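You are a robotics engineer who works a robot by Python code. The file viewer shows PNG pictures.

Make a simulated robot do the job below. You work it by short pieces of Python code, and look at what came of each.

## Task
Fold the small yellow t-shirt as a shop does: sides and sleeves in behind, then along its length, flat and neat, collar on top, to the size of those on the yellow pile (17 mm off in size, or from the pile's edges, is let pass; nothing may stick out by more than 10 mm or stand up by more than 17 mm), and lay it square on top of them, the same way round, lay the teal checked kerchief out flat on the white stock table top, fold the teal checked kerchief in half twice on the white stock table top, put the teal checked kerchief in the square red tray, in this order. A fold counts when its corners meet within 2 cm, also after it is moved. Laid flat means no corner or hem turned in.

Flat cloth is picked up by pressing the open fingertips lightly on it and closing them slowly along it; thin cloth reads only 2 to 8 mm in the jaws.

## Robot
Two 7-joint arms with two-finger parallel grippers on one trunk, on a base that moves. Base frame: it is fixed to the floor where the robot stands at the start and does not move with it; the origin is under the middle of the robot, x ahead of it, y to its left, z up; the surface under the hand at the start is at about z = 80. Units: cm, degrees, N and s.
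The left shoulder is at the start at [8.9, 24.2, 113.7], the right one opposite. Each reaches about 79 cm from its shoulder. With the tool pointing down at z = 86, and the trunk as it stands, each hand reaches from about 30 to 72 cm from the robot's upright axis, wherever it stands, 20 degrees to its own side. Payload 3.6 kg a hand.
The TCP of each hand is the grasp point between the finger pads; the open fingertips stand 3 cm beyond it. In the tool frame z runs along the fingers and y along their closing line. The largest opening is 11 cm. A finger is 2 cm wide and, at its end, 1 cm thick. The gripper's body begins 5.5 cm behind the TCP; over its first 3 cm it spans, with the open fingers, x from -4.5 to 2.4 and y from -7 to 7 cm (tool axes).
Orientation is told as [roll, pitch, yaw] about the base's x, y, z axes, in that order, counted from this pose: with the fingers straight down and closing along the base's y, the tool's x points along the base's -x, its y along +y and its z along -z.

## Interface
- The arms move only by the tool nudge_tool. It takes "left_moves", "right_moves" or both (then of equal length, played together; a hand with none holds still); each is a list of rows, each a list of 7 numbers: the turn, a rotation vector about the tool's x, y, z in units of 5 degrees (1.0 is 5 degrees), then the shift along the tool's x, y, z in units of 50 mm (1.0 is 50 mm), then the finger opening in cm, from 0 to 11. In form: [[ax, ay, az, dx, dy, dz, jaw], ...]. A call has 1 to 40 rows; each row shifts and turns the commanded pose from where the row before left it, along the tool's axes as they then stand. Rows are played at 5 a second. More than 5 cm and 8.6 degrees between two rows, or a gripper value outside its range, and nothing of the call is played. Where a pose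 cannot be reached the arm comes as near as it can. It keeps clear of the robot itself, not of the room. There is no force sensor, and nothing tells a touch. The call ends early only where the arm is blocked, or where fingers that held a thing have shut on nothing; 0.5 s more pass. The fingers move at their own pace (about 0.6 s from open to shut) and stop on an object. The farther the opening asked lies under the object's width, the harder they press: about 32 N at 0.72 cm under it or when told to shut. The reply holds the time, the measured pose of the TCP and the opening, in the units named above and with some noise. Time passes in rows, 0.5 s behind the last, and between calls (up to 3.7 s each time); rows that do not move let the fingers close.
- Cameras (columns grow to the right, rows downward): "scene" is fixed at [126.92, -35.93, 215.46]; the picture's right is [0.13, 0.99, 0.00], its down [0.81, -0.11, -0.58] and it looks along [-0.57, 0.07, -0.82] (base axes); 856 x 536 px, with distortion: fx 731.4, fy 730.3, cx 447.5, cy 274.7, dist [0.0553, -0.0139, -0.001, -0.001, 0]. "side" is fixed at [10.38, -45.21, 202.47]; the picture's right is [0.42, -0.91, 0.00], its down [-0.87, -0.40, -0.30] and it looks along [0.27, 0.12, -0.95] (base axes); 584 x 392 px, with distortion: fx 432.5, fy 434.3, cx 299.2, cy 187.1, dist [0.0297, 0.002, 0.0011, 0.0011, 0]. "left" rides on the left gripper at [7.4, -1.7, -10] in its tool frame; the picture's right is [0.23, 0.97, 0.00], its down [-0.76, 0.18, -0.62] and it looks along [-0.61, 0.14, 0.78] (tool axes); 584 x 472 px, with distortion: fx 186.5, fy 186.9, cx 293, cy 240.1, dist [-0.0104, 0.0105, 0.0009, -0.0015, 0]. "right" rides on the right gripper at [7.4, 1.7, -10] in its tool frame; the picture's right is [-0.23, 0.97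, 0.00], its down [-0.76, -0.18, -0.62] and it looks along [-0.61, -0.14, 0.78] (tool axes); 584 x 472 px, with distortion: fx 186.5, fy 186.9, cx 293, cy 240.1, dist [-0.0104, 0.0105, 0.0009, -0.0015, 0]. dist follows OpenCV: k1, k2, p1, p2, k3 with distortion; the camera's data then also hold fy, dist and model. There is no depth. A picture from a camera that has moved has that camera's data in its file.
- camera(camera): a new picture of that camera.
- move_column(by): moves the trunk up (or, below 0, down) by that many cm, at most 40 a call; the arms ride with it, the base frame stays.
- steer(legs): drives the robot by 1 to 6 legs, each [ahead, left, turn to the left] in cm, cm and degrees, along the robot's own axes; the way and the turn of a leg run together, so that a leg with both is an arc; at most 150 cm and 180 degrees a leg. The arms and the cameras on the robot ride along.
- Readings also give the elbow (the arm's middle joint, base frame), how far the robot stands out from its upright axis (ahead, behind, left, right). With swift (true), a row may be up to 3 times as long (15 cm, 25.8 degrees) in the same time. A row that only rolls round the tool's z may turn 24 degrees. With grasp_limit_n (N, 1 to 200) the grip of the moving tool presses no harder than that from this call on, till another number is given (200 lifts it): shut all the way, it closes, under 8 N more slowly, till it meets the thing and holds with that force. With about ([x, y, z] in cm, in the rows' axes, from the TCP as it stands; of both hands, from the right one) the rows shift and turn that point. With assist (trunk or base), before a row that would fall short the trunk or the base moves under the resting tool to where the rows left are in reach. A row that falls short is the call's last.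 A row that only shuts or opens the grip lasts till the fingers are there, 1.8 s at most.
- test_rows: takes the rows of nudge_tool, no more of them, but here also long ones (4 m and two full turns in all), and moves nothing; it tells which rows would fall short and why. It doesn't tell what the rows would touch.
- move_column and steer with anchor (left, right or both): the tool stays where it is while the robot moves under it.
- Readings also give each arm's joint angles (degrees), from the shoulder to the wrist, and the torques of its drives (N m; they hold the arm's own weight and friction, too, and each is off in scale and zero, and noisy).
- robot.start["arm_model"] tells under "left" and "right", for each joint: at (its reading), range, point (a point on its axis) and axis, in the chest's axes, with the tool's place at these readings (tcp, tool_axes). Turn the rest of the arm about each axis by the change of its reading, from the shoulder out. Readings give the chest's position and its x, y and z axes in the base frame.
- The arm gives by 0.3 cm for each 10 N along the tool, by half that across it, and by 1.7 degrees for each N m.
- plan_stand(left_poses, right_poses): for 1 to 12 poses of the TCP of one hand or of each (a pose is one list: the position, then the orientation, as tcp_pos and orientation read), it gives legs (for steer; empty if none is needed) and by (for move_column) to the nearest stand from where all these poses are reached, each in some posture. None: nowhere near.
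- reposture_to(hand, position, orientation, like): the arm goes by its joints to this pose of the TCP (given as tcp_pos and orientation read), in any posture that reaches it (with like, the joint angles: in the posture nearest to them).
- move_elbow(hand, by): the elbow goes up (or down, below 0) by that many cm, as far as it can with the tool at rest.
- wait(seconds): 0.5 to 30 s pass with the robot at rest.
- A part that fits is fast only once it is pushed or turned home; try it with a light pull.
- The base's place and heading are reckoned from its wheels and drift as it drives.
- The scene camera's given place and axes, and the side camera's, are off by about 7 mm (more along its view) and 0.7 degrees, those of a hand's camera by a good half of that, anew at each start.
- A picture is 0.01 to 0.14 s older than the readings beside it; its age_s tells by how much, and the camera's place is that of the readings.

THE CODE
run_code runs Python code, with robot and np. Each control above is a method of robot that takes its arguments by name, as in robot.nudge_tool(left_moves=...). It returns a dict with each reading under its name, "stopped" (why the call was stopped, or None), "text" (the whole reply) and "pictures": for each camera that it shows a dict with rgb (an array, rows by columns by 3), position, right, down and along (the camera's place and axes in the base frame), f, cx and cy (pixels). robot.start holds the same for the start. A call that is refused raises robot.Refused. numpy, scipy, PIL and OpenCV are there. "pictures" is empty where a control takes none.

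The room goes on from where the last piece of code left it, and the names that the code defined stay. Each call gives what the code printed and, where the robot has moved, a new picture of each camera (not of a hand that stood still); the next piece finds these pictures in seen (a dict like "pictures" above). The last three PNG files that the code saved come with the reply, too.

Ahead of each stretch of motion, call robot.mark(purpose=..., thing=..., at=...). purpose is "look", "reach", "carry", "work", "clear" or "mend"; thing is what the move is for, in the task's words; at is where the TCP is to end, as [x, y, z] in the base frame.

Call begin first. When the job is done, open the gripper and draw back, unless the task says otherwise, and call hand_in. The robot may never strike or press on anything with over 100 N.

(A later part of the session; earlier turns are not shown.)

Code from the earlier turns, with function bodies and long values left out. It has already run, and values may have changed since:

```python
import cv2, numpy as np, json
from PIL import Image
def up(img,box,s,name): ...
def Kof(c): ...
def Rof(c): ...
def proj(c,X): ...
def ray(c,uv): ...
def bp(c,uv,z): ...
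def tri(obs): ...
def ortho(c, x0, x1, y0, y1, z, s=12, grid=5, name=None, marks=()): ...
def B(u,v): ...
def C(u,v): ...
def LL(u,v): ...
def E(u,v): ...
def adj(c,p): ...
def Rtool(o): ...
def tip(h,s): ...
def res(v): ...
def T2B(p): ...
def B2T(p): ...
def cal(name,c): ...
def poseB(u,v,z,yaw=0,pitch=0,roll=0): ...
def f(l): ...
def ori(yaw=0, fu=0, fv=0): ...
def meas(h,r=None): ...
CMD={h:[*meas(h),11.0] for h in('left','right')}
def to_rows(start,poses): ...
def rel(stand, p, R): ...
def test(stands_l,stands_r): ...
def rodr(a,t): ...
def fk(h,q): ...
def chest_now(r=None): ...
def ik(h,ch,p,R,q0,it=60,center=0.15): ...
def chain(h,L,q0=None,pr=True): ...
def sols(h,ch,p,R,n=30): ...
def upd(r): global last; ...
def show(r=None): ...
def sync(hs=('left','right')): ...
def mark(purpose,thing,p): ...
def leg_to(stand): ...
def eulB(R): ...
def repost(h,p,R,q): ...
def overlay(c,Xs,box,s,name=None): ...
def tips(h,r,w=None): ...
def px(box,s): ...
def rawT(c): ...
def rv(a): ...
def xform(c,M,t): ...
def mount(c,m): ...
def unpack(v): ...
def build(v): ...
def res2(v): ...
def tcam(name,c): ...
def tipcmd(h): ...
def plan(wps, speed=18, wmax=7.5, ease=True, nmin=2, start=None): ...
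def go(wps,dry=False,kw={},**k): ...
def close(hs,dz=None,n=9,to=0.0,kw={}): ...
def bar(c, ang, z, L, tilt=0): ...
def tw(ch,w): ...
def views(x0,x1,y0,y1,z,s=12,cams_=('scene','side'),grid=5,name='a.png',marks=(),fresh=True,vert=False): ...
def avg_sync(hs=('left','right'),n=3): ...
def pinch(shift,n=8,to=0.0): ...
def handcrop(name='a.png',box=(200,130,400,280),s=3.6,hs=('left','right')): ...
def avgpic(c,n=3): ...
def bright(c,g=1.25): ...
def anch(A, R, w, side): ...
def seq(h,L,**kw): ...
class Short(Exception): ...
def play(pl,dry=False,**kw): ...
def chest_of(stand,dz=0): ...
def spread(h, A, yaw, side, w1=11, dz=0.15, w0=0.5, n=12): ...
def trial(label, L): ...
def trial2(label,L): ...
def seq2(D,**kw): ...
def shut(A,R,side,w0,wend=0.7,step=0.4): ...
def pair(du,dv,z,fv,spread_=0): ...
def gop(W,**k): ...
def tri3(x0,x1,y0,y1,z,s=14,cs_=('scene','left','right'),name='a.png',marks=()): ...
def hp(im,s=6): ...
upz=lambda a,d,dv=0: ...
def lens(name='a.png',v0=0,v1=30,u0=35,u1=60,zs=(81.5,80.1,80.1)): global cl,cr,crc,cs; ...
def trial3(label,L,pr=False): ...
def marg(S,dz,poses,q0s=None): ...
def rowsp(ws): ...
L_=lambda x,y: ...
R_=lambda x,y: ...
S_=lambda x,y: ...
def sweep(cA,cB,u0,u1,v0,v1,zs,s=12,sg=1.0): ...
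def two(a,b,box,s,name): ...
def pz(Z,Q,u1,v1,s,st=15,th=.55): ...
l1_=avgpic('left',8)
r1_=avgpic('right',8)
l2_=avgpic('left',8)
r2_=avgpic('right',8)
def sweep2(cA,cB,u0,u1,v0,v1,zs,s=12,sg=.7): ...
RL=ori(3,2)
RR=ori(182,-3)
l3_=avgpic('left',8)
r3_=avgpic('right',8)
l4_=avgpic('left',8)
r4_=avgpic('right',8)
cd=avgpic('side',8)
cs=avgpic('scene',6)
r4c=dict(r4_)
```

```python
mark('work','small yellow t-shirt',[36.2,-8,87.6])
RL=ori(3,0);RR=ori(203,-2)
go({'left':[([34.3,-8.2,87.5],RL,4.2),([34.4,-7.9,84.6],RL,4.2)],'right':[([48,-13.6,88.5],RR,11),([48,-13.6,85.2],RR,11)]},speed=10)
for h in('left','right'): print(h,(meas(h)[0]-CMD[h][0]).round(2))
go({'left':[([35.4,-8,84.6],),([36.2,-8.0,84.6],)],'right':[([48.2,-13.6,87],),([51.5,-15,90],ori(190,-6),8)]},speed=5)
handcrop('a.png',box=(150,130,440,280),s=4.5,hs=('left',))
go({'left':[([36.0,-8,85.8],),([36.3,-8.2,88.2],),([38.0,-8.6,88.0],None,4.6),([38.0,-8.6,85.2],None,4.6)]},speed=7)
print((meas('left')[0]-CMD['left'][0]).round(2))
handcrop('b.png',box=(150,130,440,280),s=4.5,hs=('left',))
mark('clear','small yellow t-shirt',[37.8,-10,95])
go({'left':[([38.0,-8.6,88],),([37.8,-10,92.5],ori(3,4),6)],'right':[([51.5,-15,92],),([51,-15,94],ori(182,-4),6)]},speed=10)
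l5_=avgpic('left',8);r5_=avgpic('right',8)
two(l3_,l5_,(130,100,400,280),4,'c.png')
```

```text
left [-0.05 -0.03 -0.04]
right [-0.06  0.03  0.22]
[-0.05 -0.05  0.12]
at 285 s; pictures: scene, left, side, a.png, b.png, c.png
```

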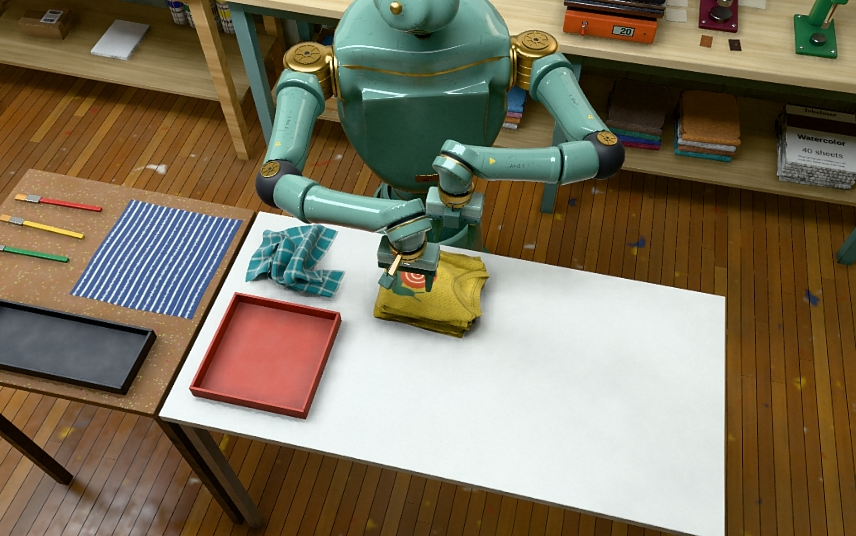

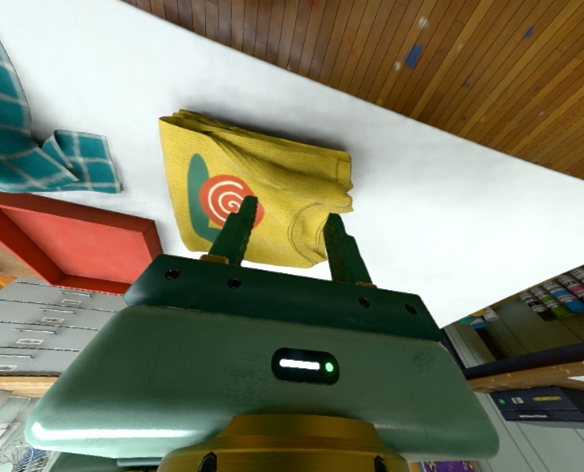

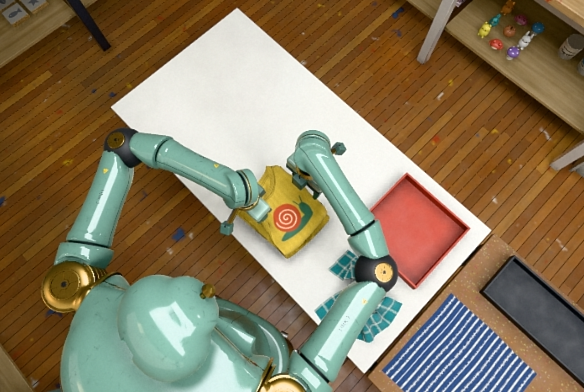

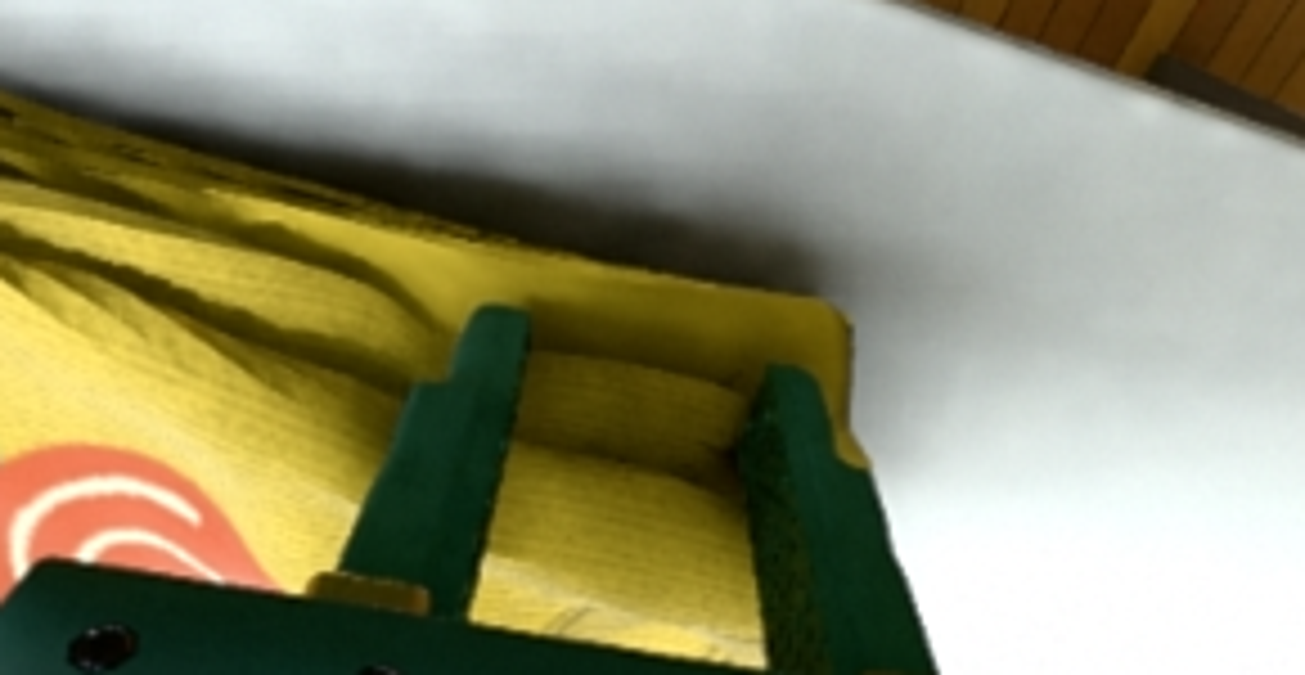

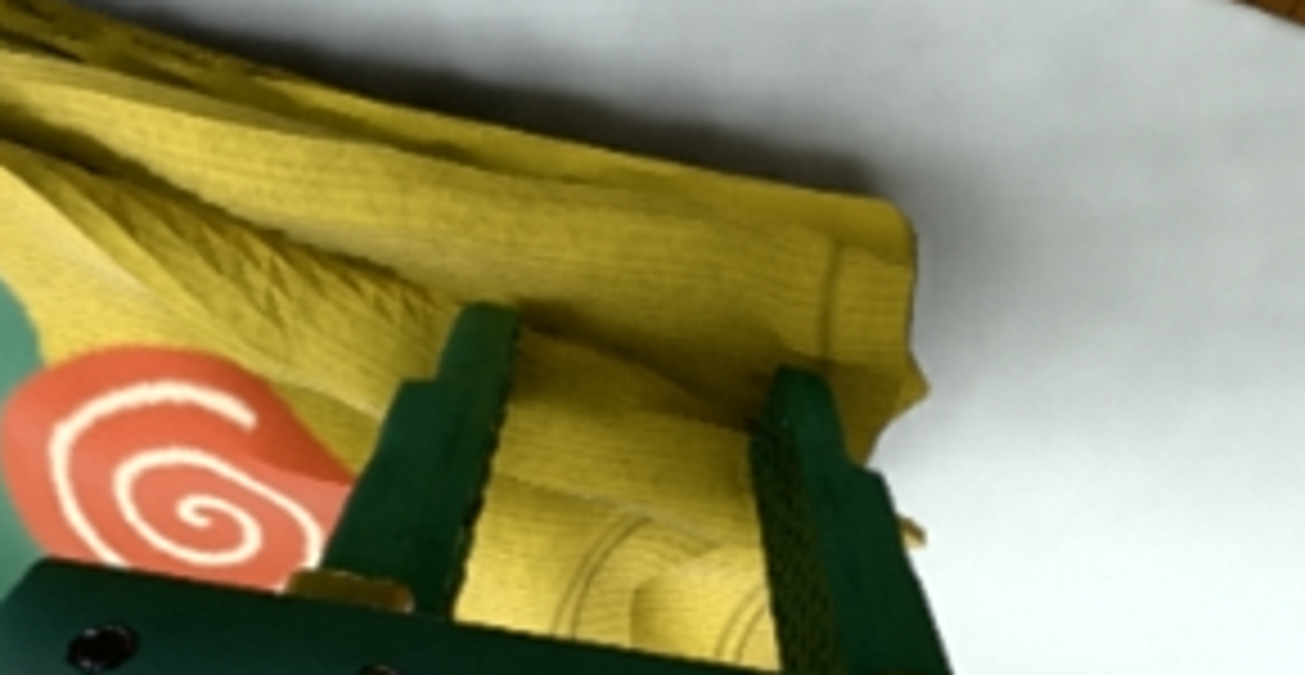

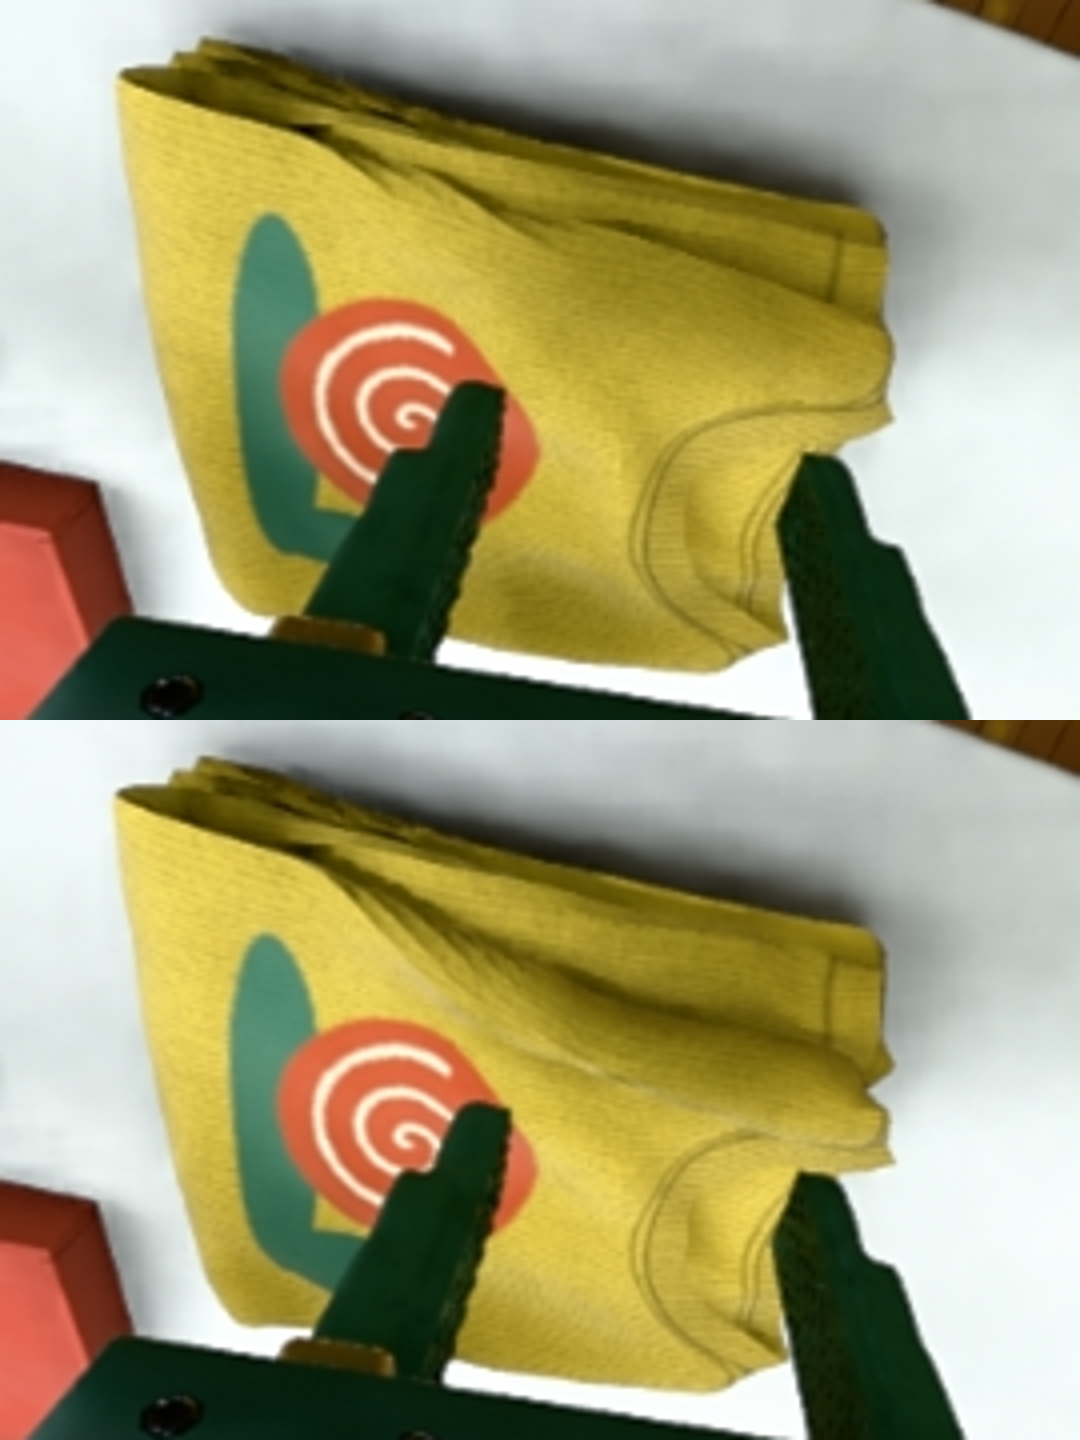

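```python
cs=avgpic('scene',6);cd=avgpic('side',6)
up(l5_['rgb'],(150,100,370,280),6.5,'a.png')
up(cs['rgb'],(420,240,505,300),15,'b.png')
Image.fromarray(np.hstack([ortho(l5_,32,46,-24,0,85.0,30,1),ortho(cs,32,46,-24,0,86.5,30,1)])).save('c.png')
```

```text
at 285 s; pictures: a.png, b.png, c.png
```

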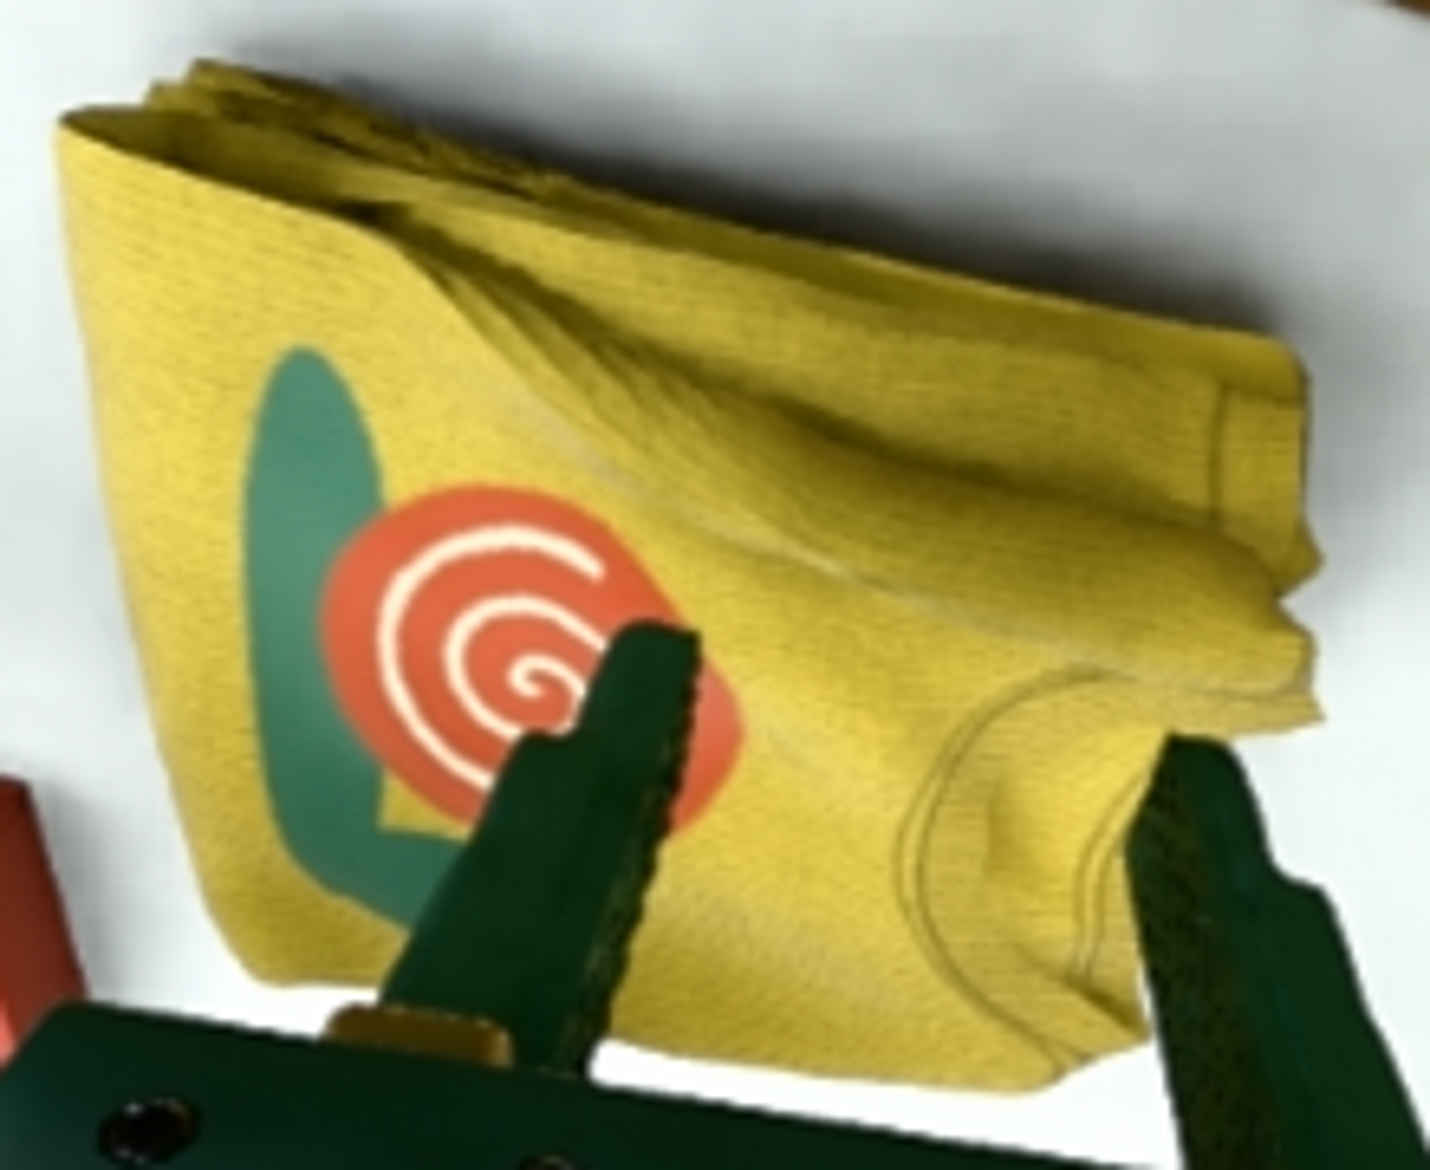

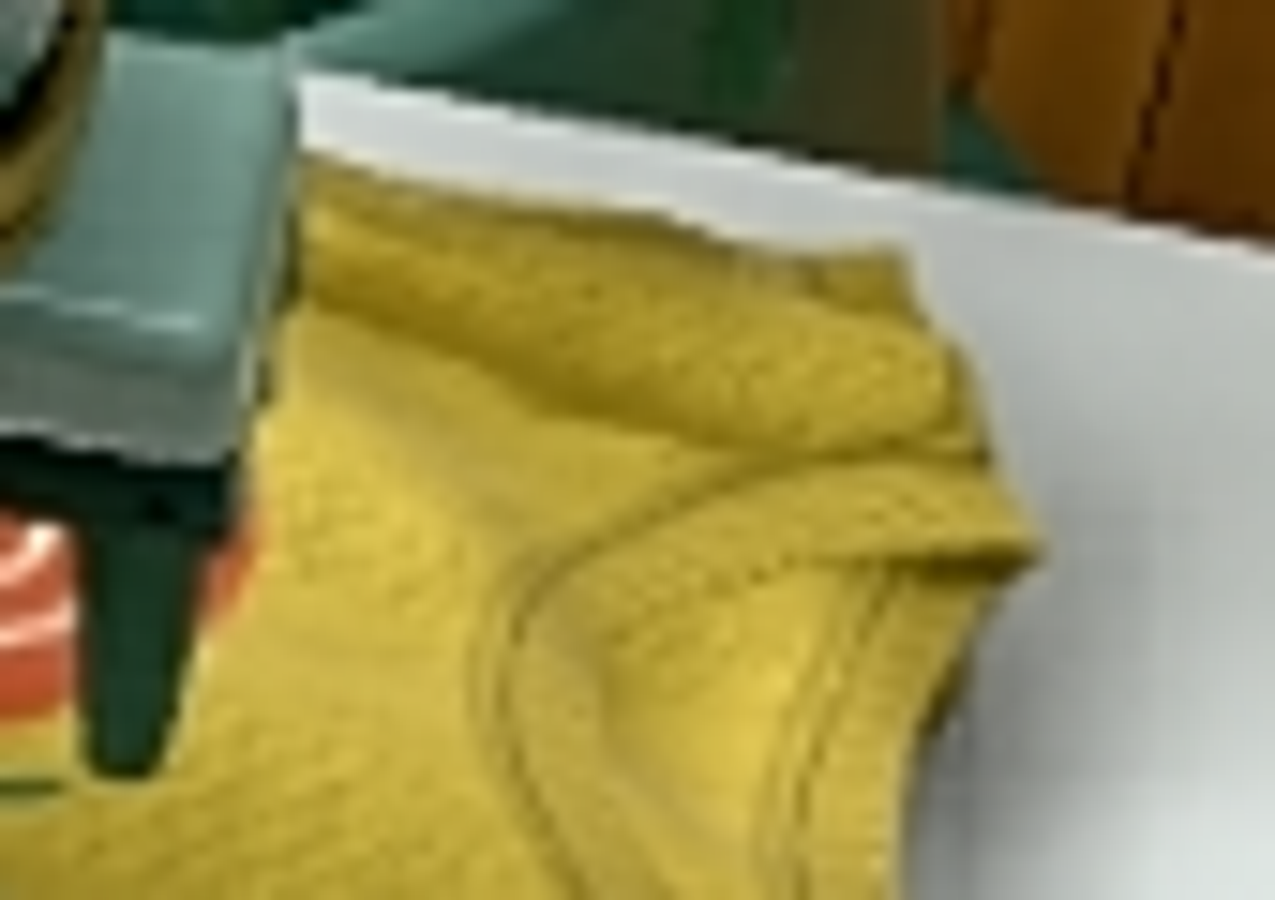

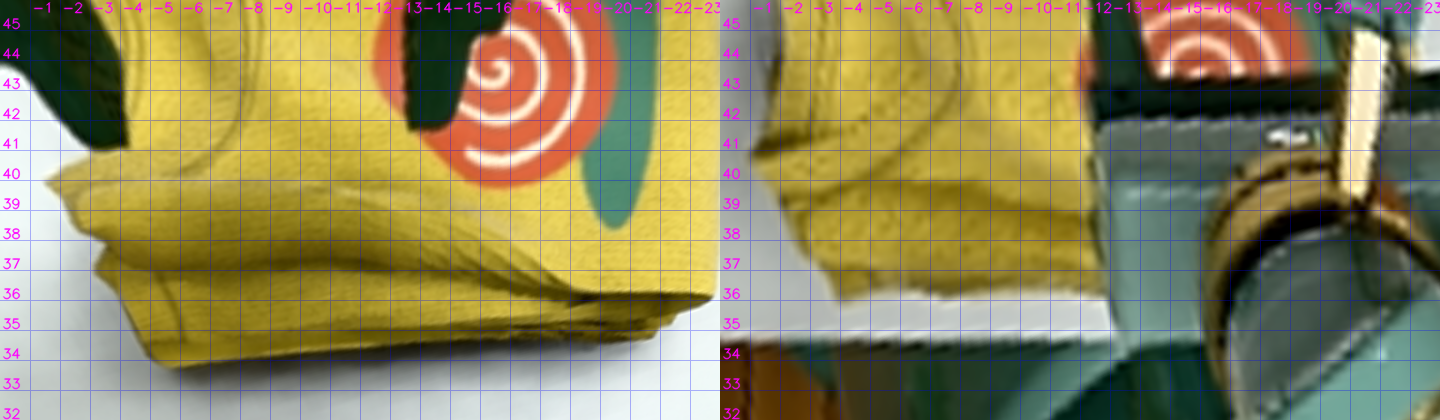

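```python
mark('mend','small yellow t-shirt',[36.3,-8.5,88])
RL=ori(2,0)
go({'left':[([38.2,-8.5,88.0],RL,4.4),([37.9,-8.5,86.6],),([37.4,-8.5,85.3],),([37.2,-8.5,85.15],)]},speed=6)
print((meas('left')[0]-CMD['left'][0]).round(2))
handcrop('a.png',box=(130,130,440,280),s=4.5,hs=('left',))
go({'left':[([36.1,-8.5,85.0],)]},speed=2)
print((meas('left')[0]-CMD['left'][0]).round(2))
handcrop('b.png',box=(130,130,440,280),s=4.5,hs=('left',))
up(avgpic('scene',4)['rgb'],(365,235,505,345),10,'c.png')
```

```text
[-0.06 -0.04  0.02]
[-0.01 -0.08  0.06]
at 290 s; pictures: scene, left, side, a.png, b.png, c.png
```

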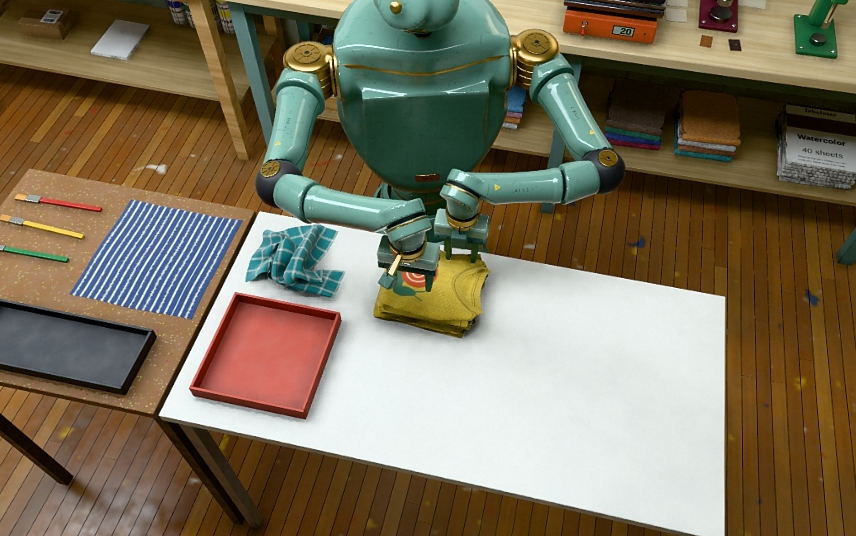

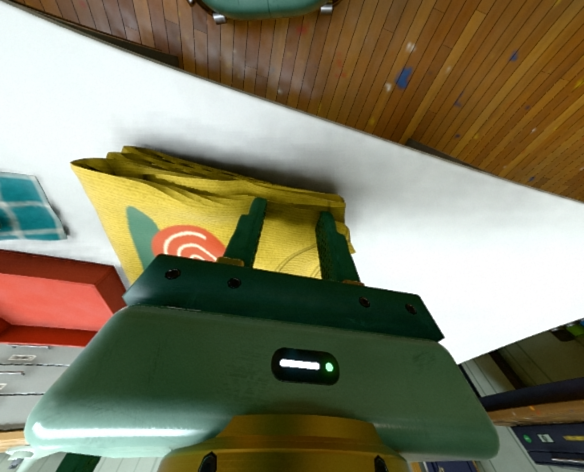

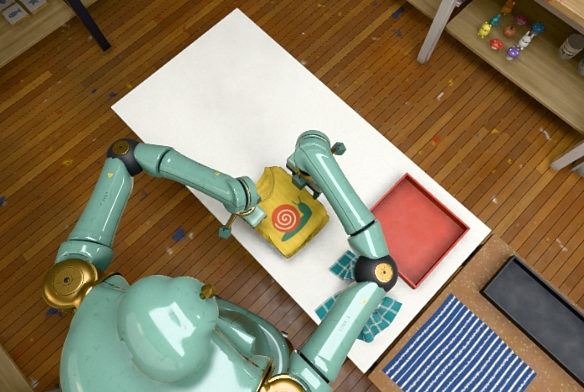

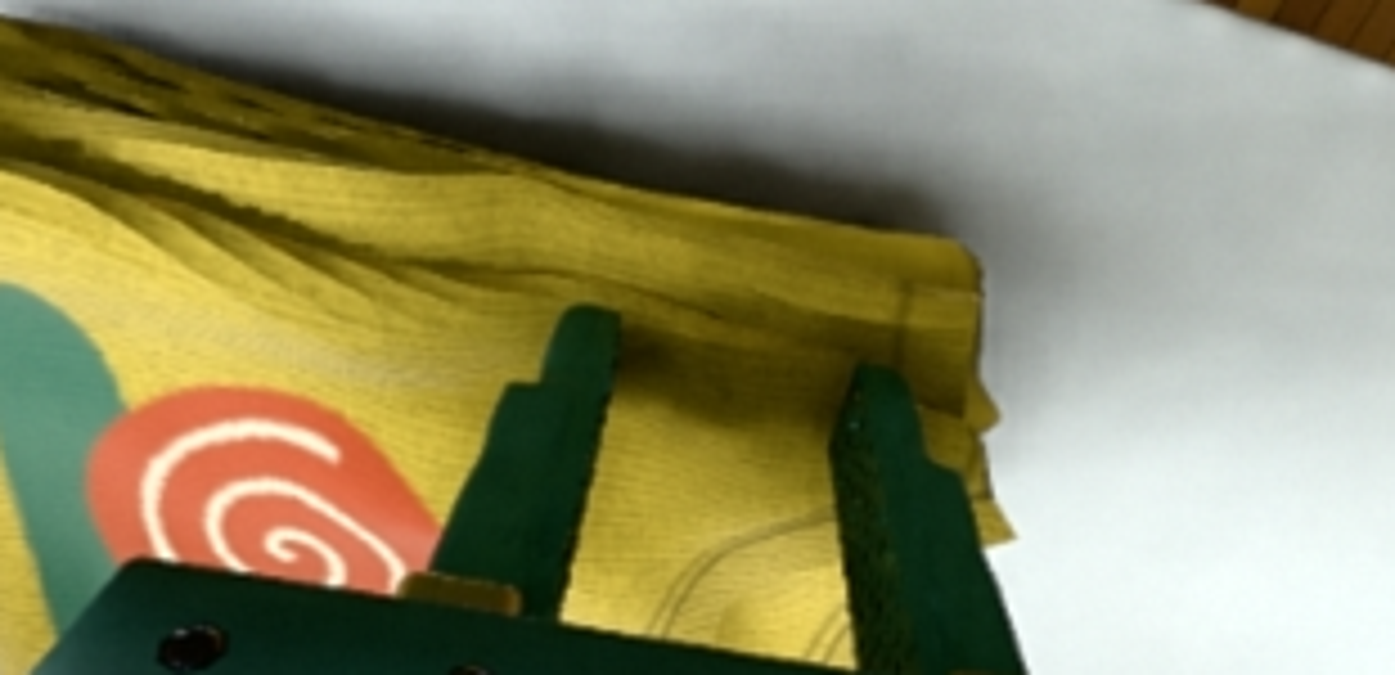

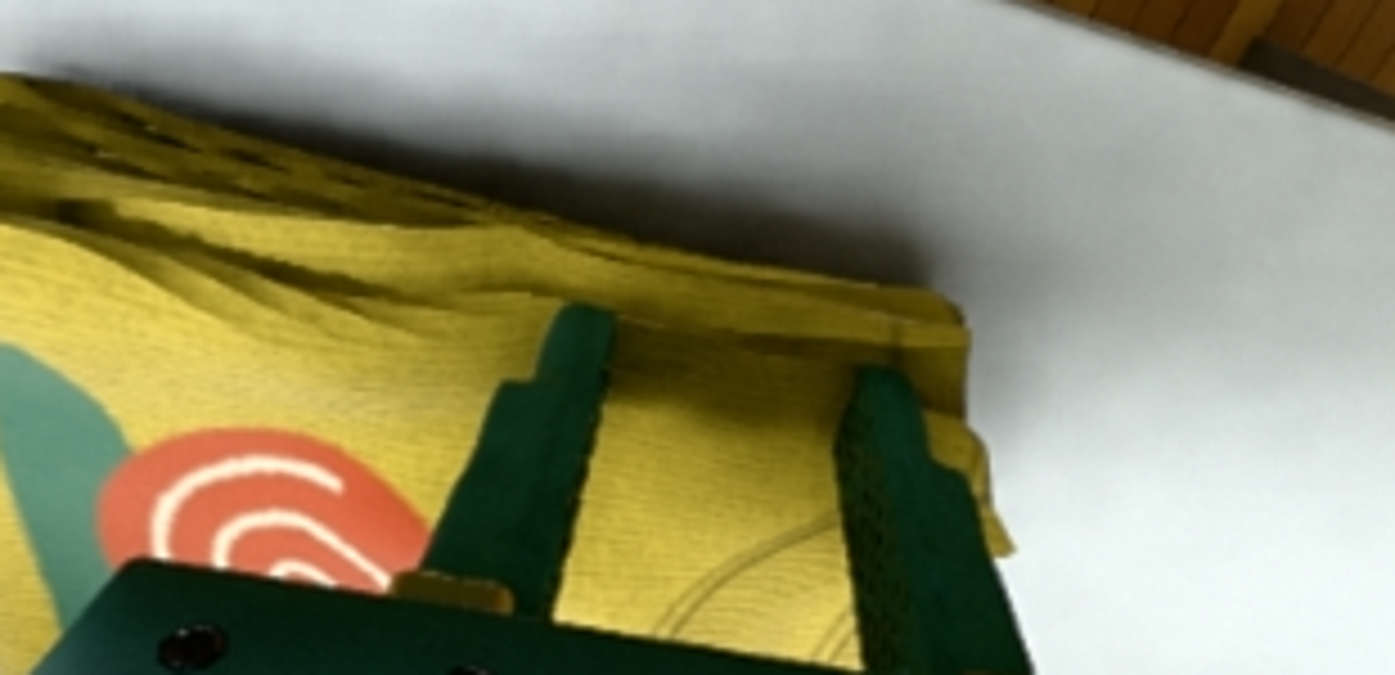

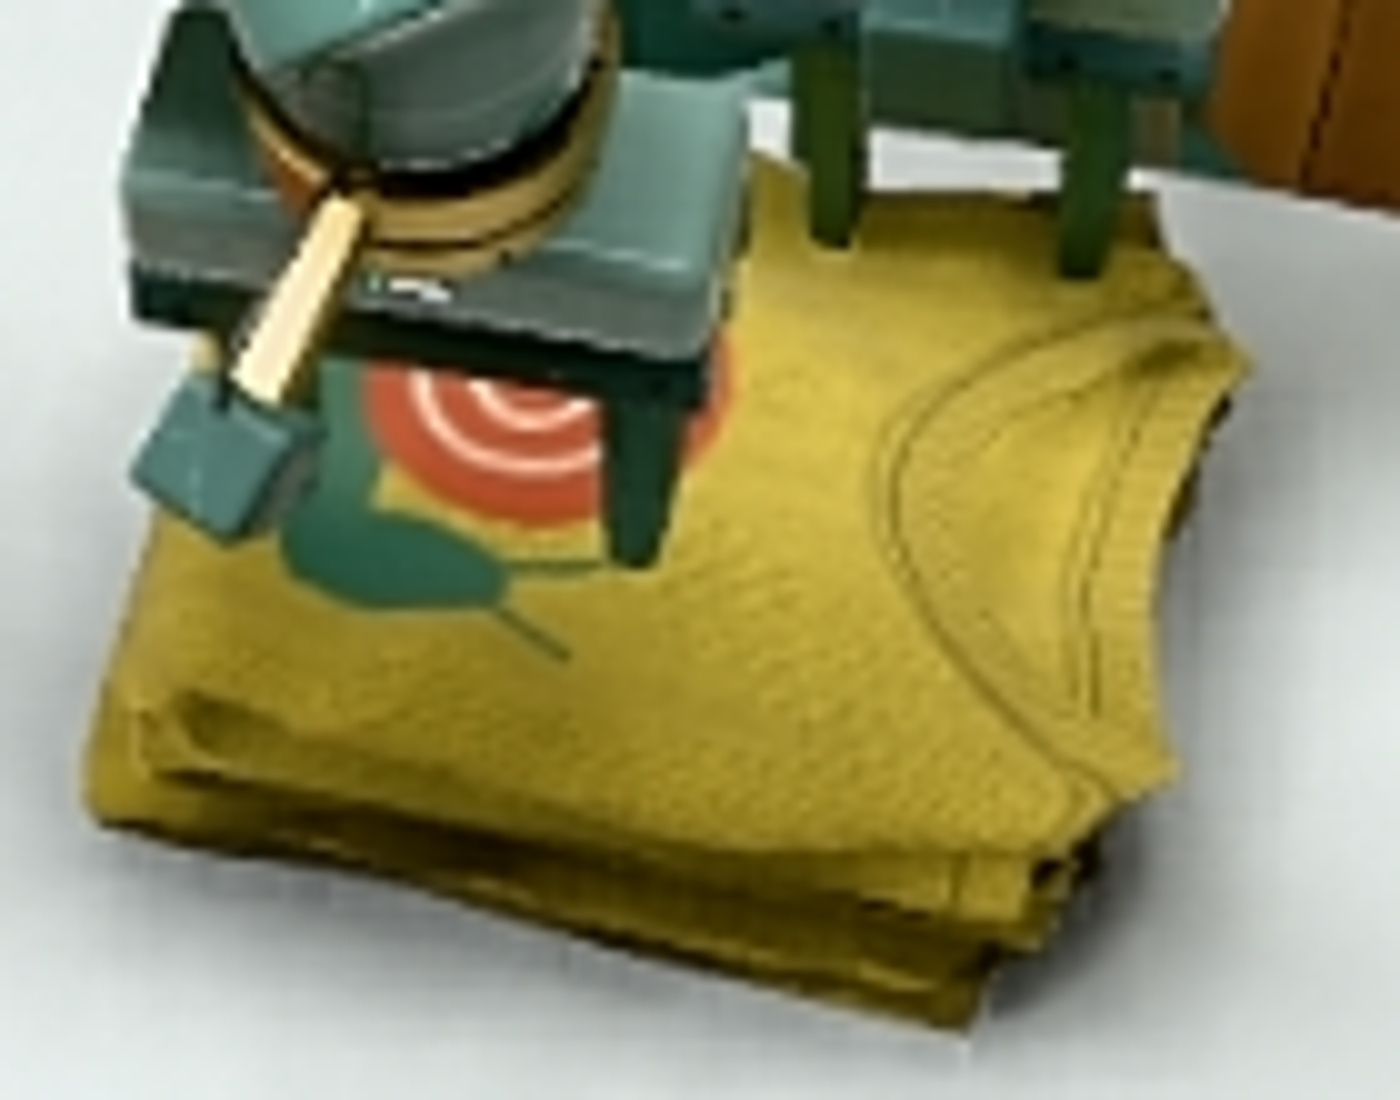

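```python
show()
```

```text
left tcp [36.09 -8.58 88.06] tip [36.12 -8.58 85.06] d [-0.01 -0.08  0.06] dR [ 0.1 -0.5  0.2] w 4.39 q [92.8, 23.2, -86.1, 112.4, 118.7, -114.4, 110.2] tq [12.04, 1.15, 6.57, 1.02, 0.51, 0.14, -0.03]
right tcp [ 51.18 -15.    97.02] tip [ 50.97 -14.99  94.03] d [-0.03 -0.    0.03] dR [0.2 0.  0.2] w 6.01 q [99.5, 15.2, -74.9, 78.2, 135.2, -130.5, -53.7] tq [17.11, -0.78, 6.65, 0.35, 0.07, -0.03, 0.07]
stand [ -3.2 -27.2] 18.2 chest [  4.4 -24.5 111.2] t 288.9
at 290 s; pictures: none, as the robot has not moved
```

```python
mark('clear','small yellow t-shirt',(33,-5,97))
go({'left':[((36.1,-8.5,88.5),None,None),((33,-4,97),None,5)]},speed=14)
show()
cs=avgpic('side',8); cc=avgpic('scene',8)
a=ortho(cs,29,58,-28,3,85.3,30,1); b=ortho(cc,29,58,-28,3,85.3,30,1)
Image.fromarray(np.hstack([a,b])).save('o.png')
```

```text
left tcp [ 32.88  -4.05 100.  ] tip [32.89 -4.06 97.  ] d [-0.12 -0.05 -0.  ] dR [-0.2 -0.3  0.1] w 5.12 q [110.8, 33.2, -82.4, 119.8, 142.0, -119.3, 111.9] tq [12.93, 0.24, 7.83, -1.11, 0.1, -0.03, -0.02]
right tcp [ 51.19 -15.    97.02] tip [ 50.98 -14.99  94.03] d [-0.02  0.    0.03] dR [0.2 0.  0.2] w 6.01 q [99.6, 15.3, -74.9, 78.3, 135.3, -130.5, -53.6] tq [17.3, -0.91, 6.66, 0.16, 0.09, -0.06, 0.05]
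stand [ -3.2 -27.2] 18.2 chest [  4.5 -24.4 111.2] t 291.8
at 292 s; pictures: scene, left, side, o.png
```

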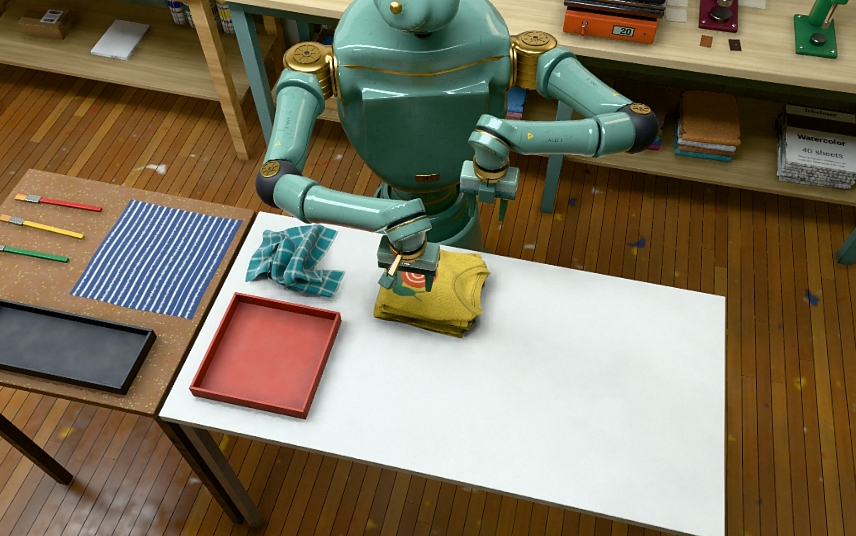

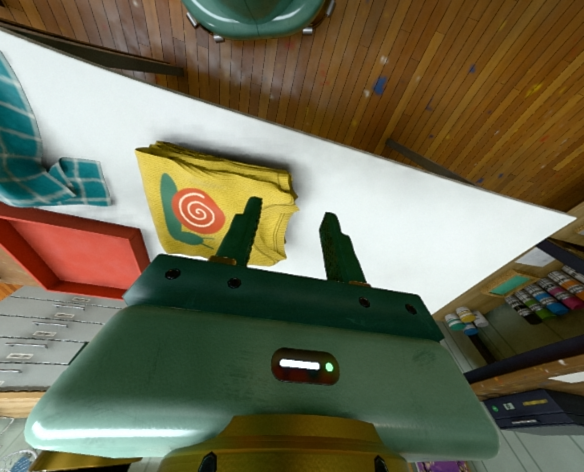

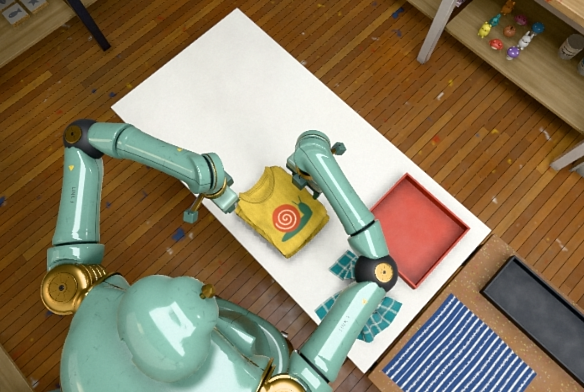

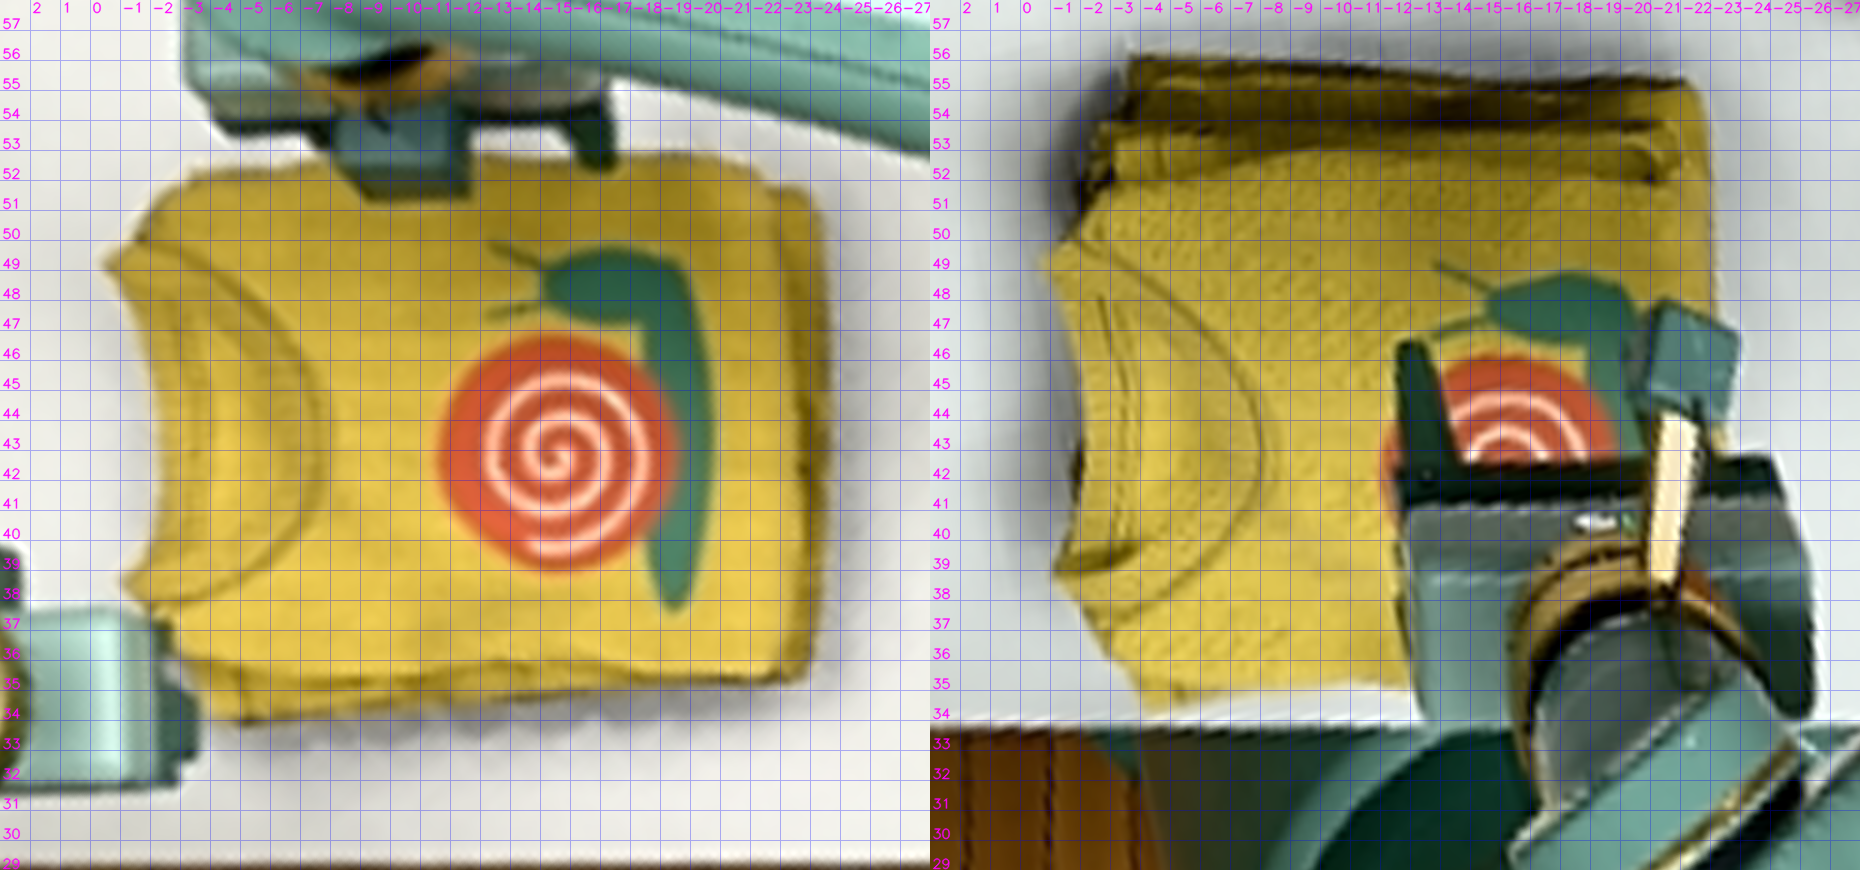

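```python
cl=avgpic('left',8); cr=avgpic('right',8)
up(cl['rgb'],(120,125,320,280),7,'l.png')
Image.fromarray(cv2.resize(cr['rgb'],None,fx=2.5,fy=2.5,interpolation=cv2.INTER_CUBIC)).save('r.png')
```

```text
at 292 s; pictures: l.png, r.png
```

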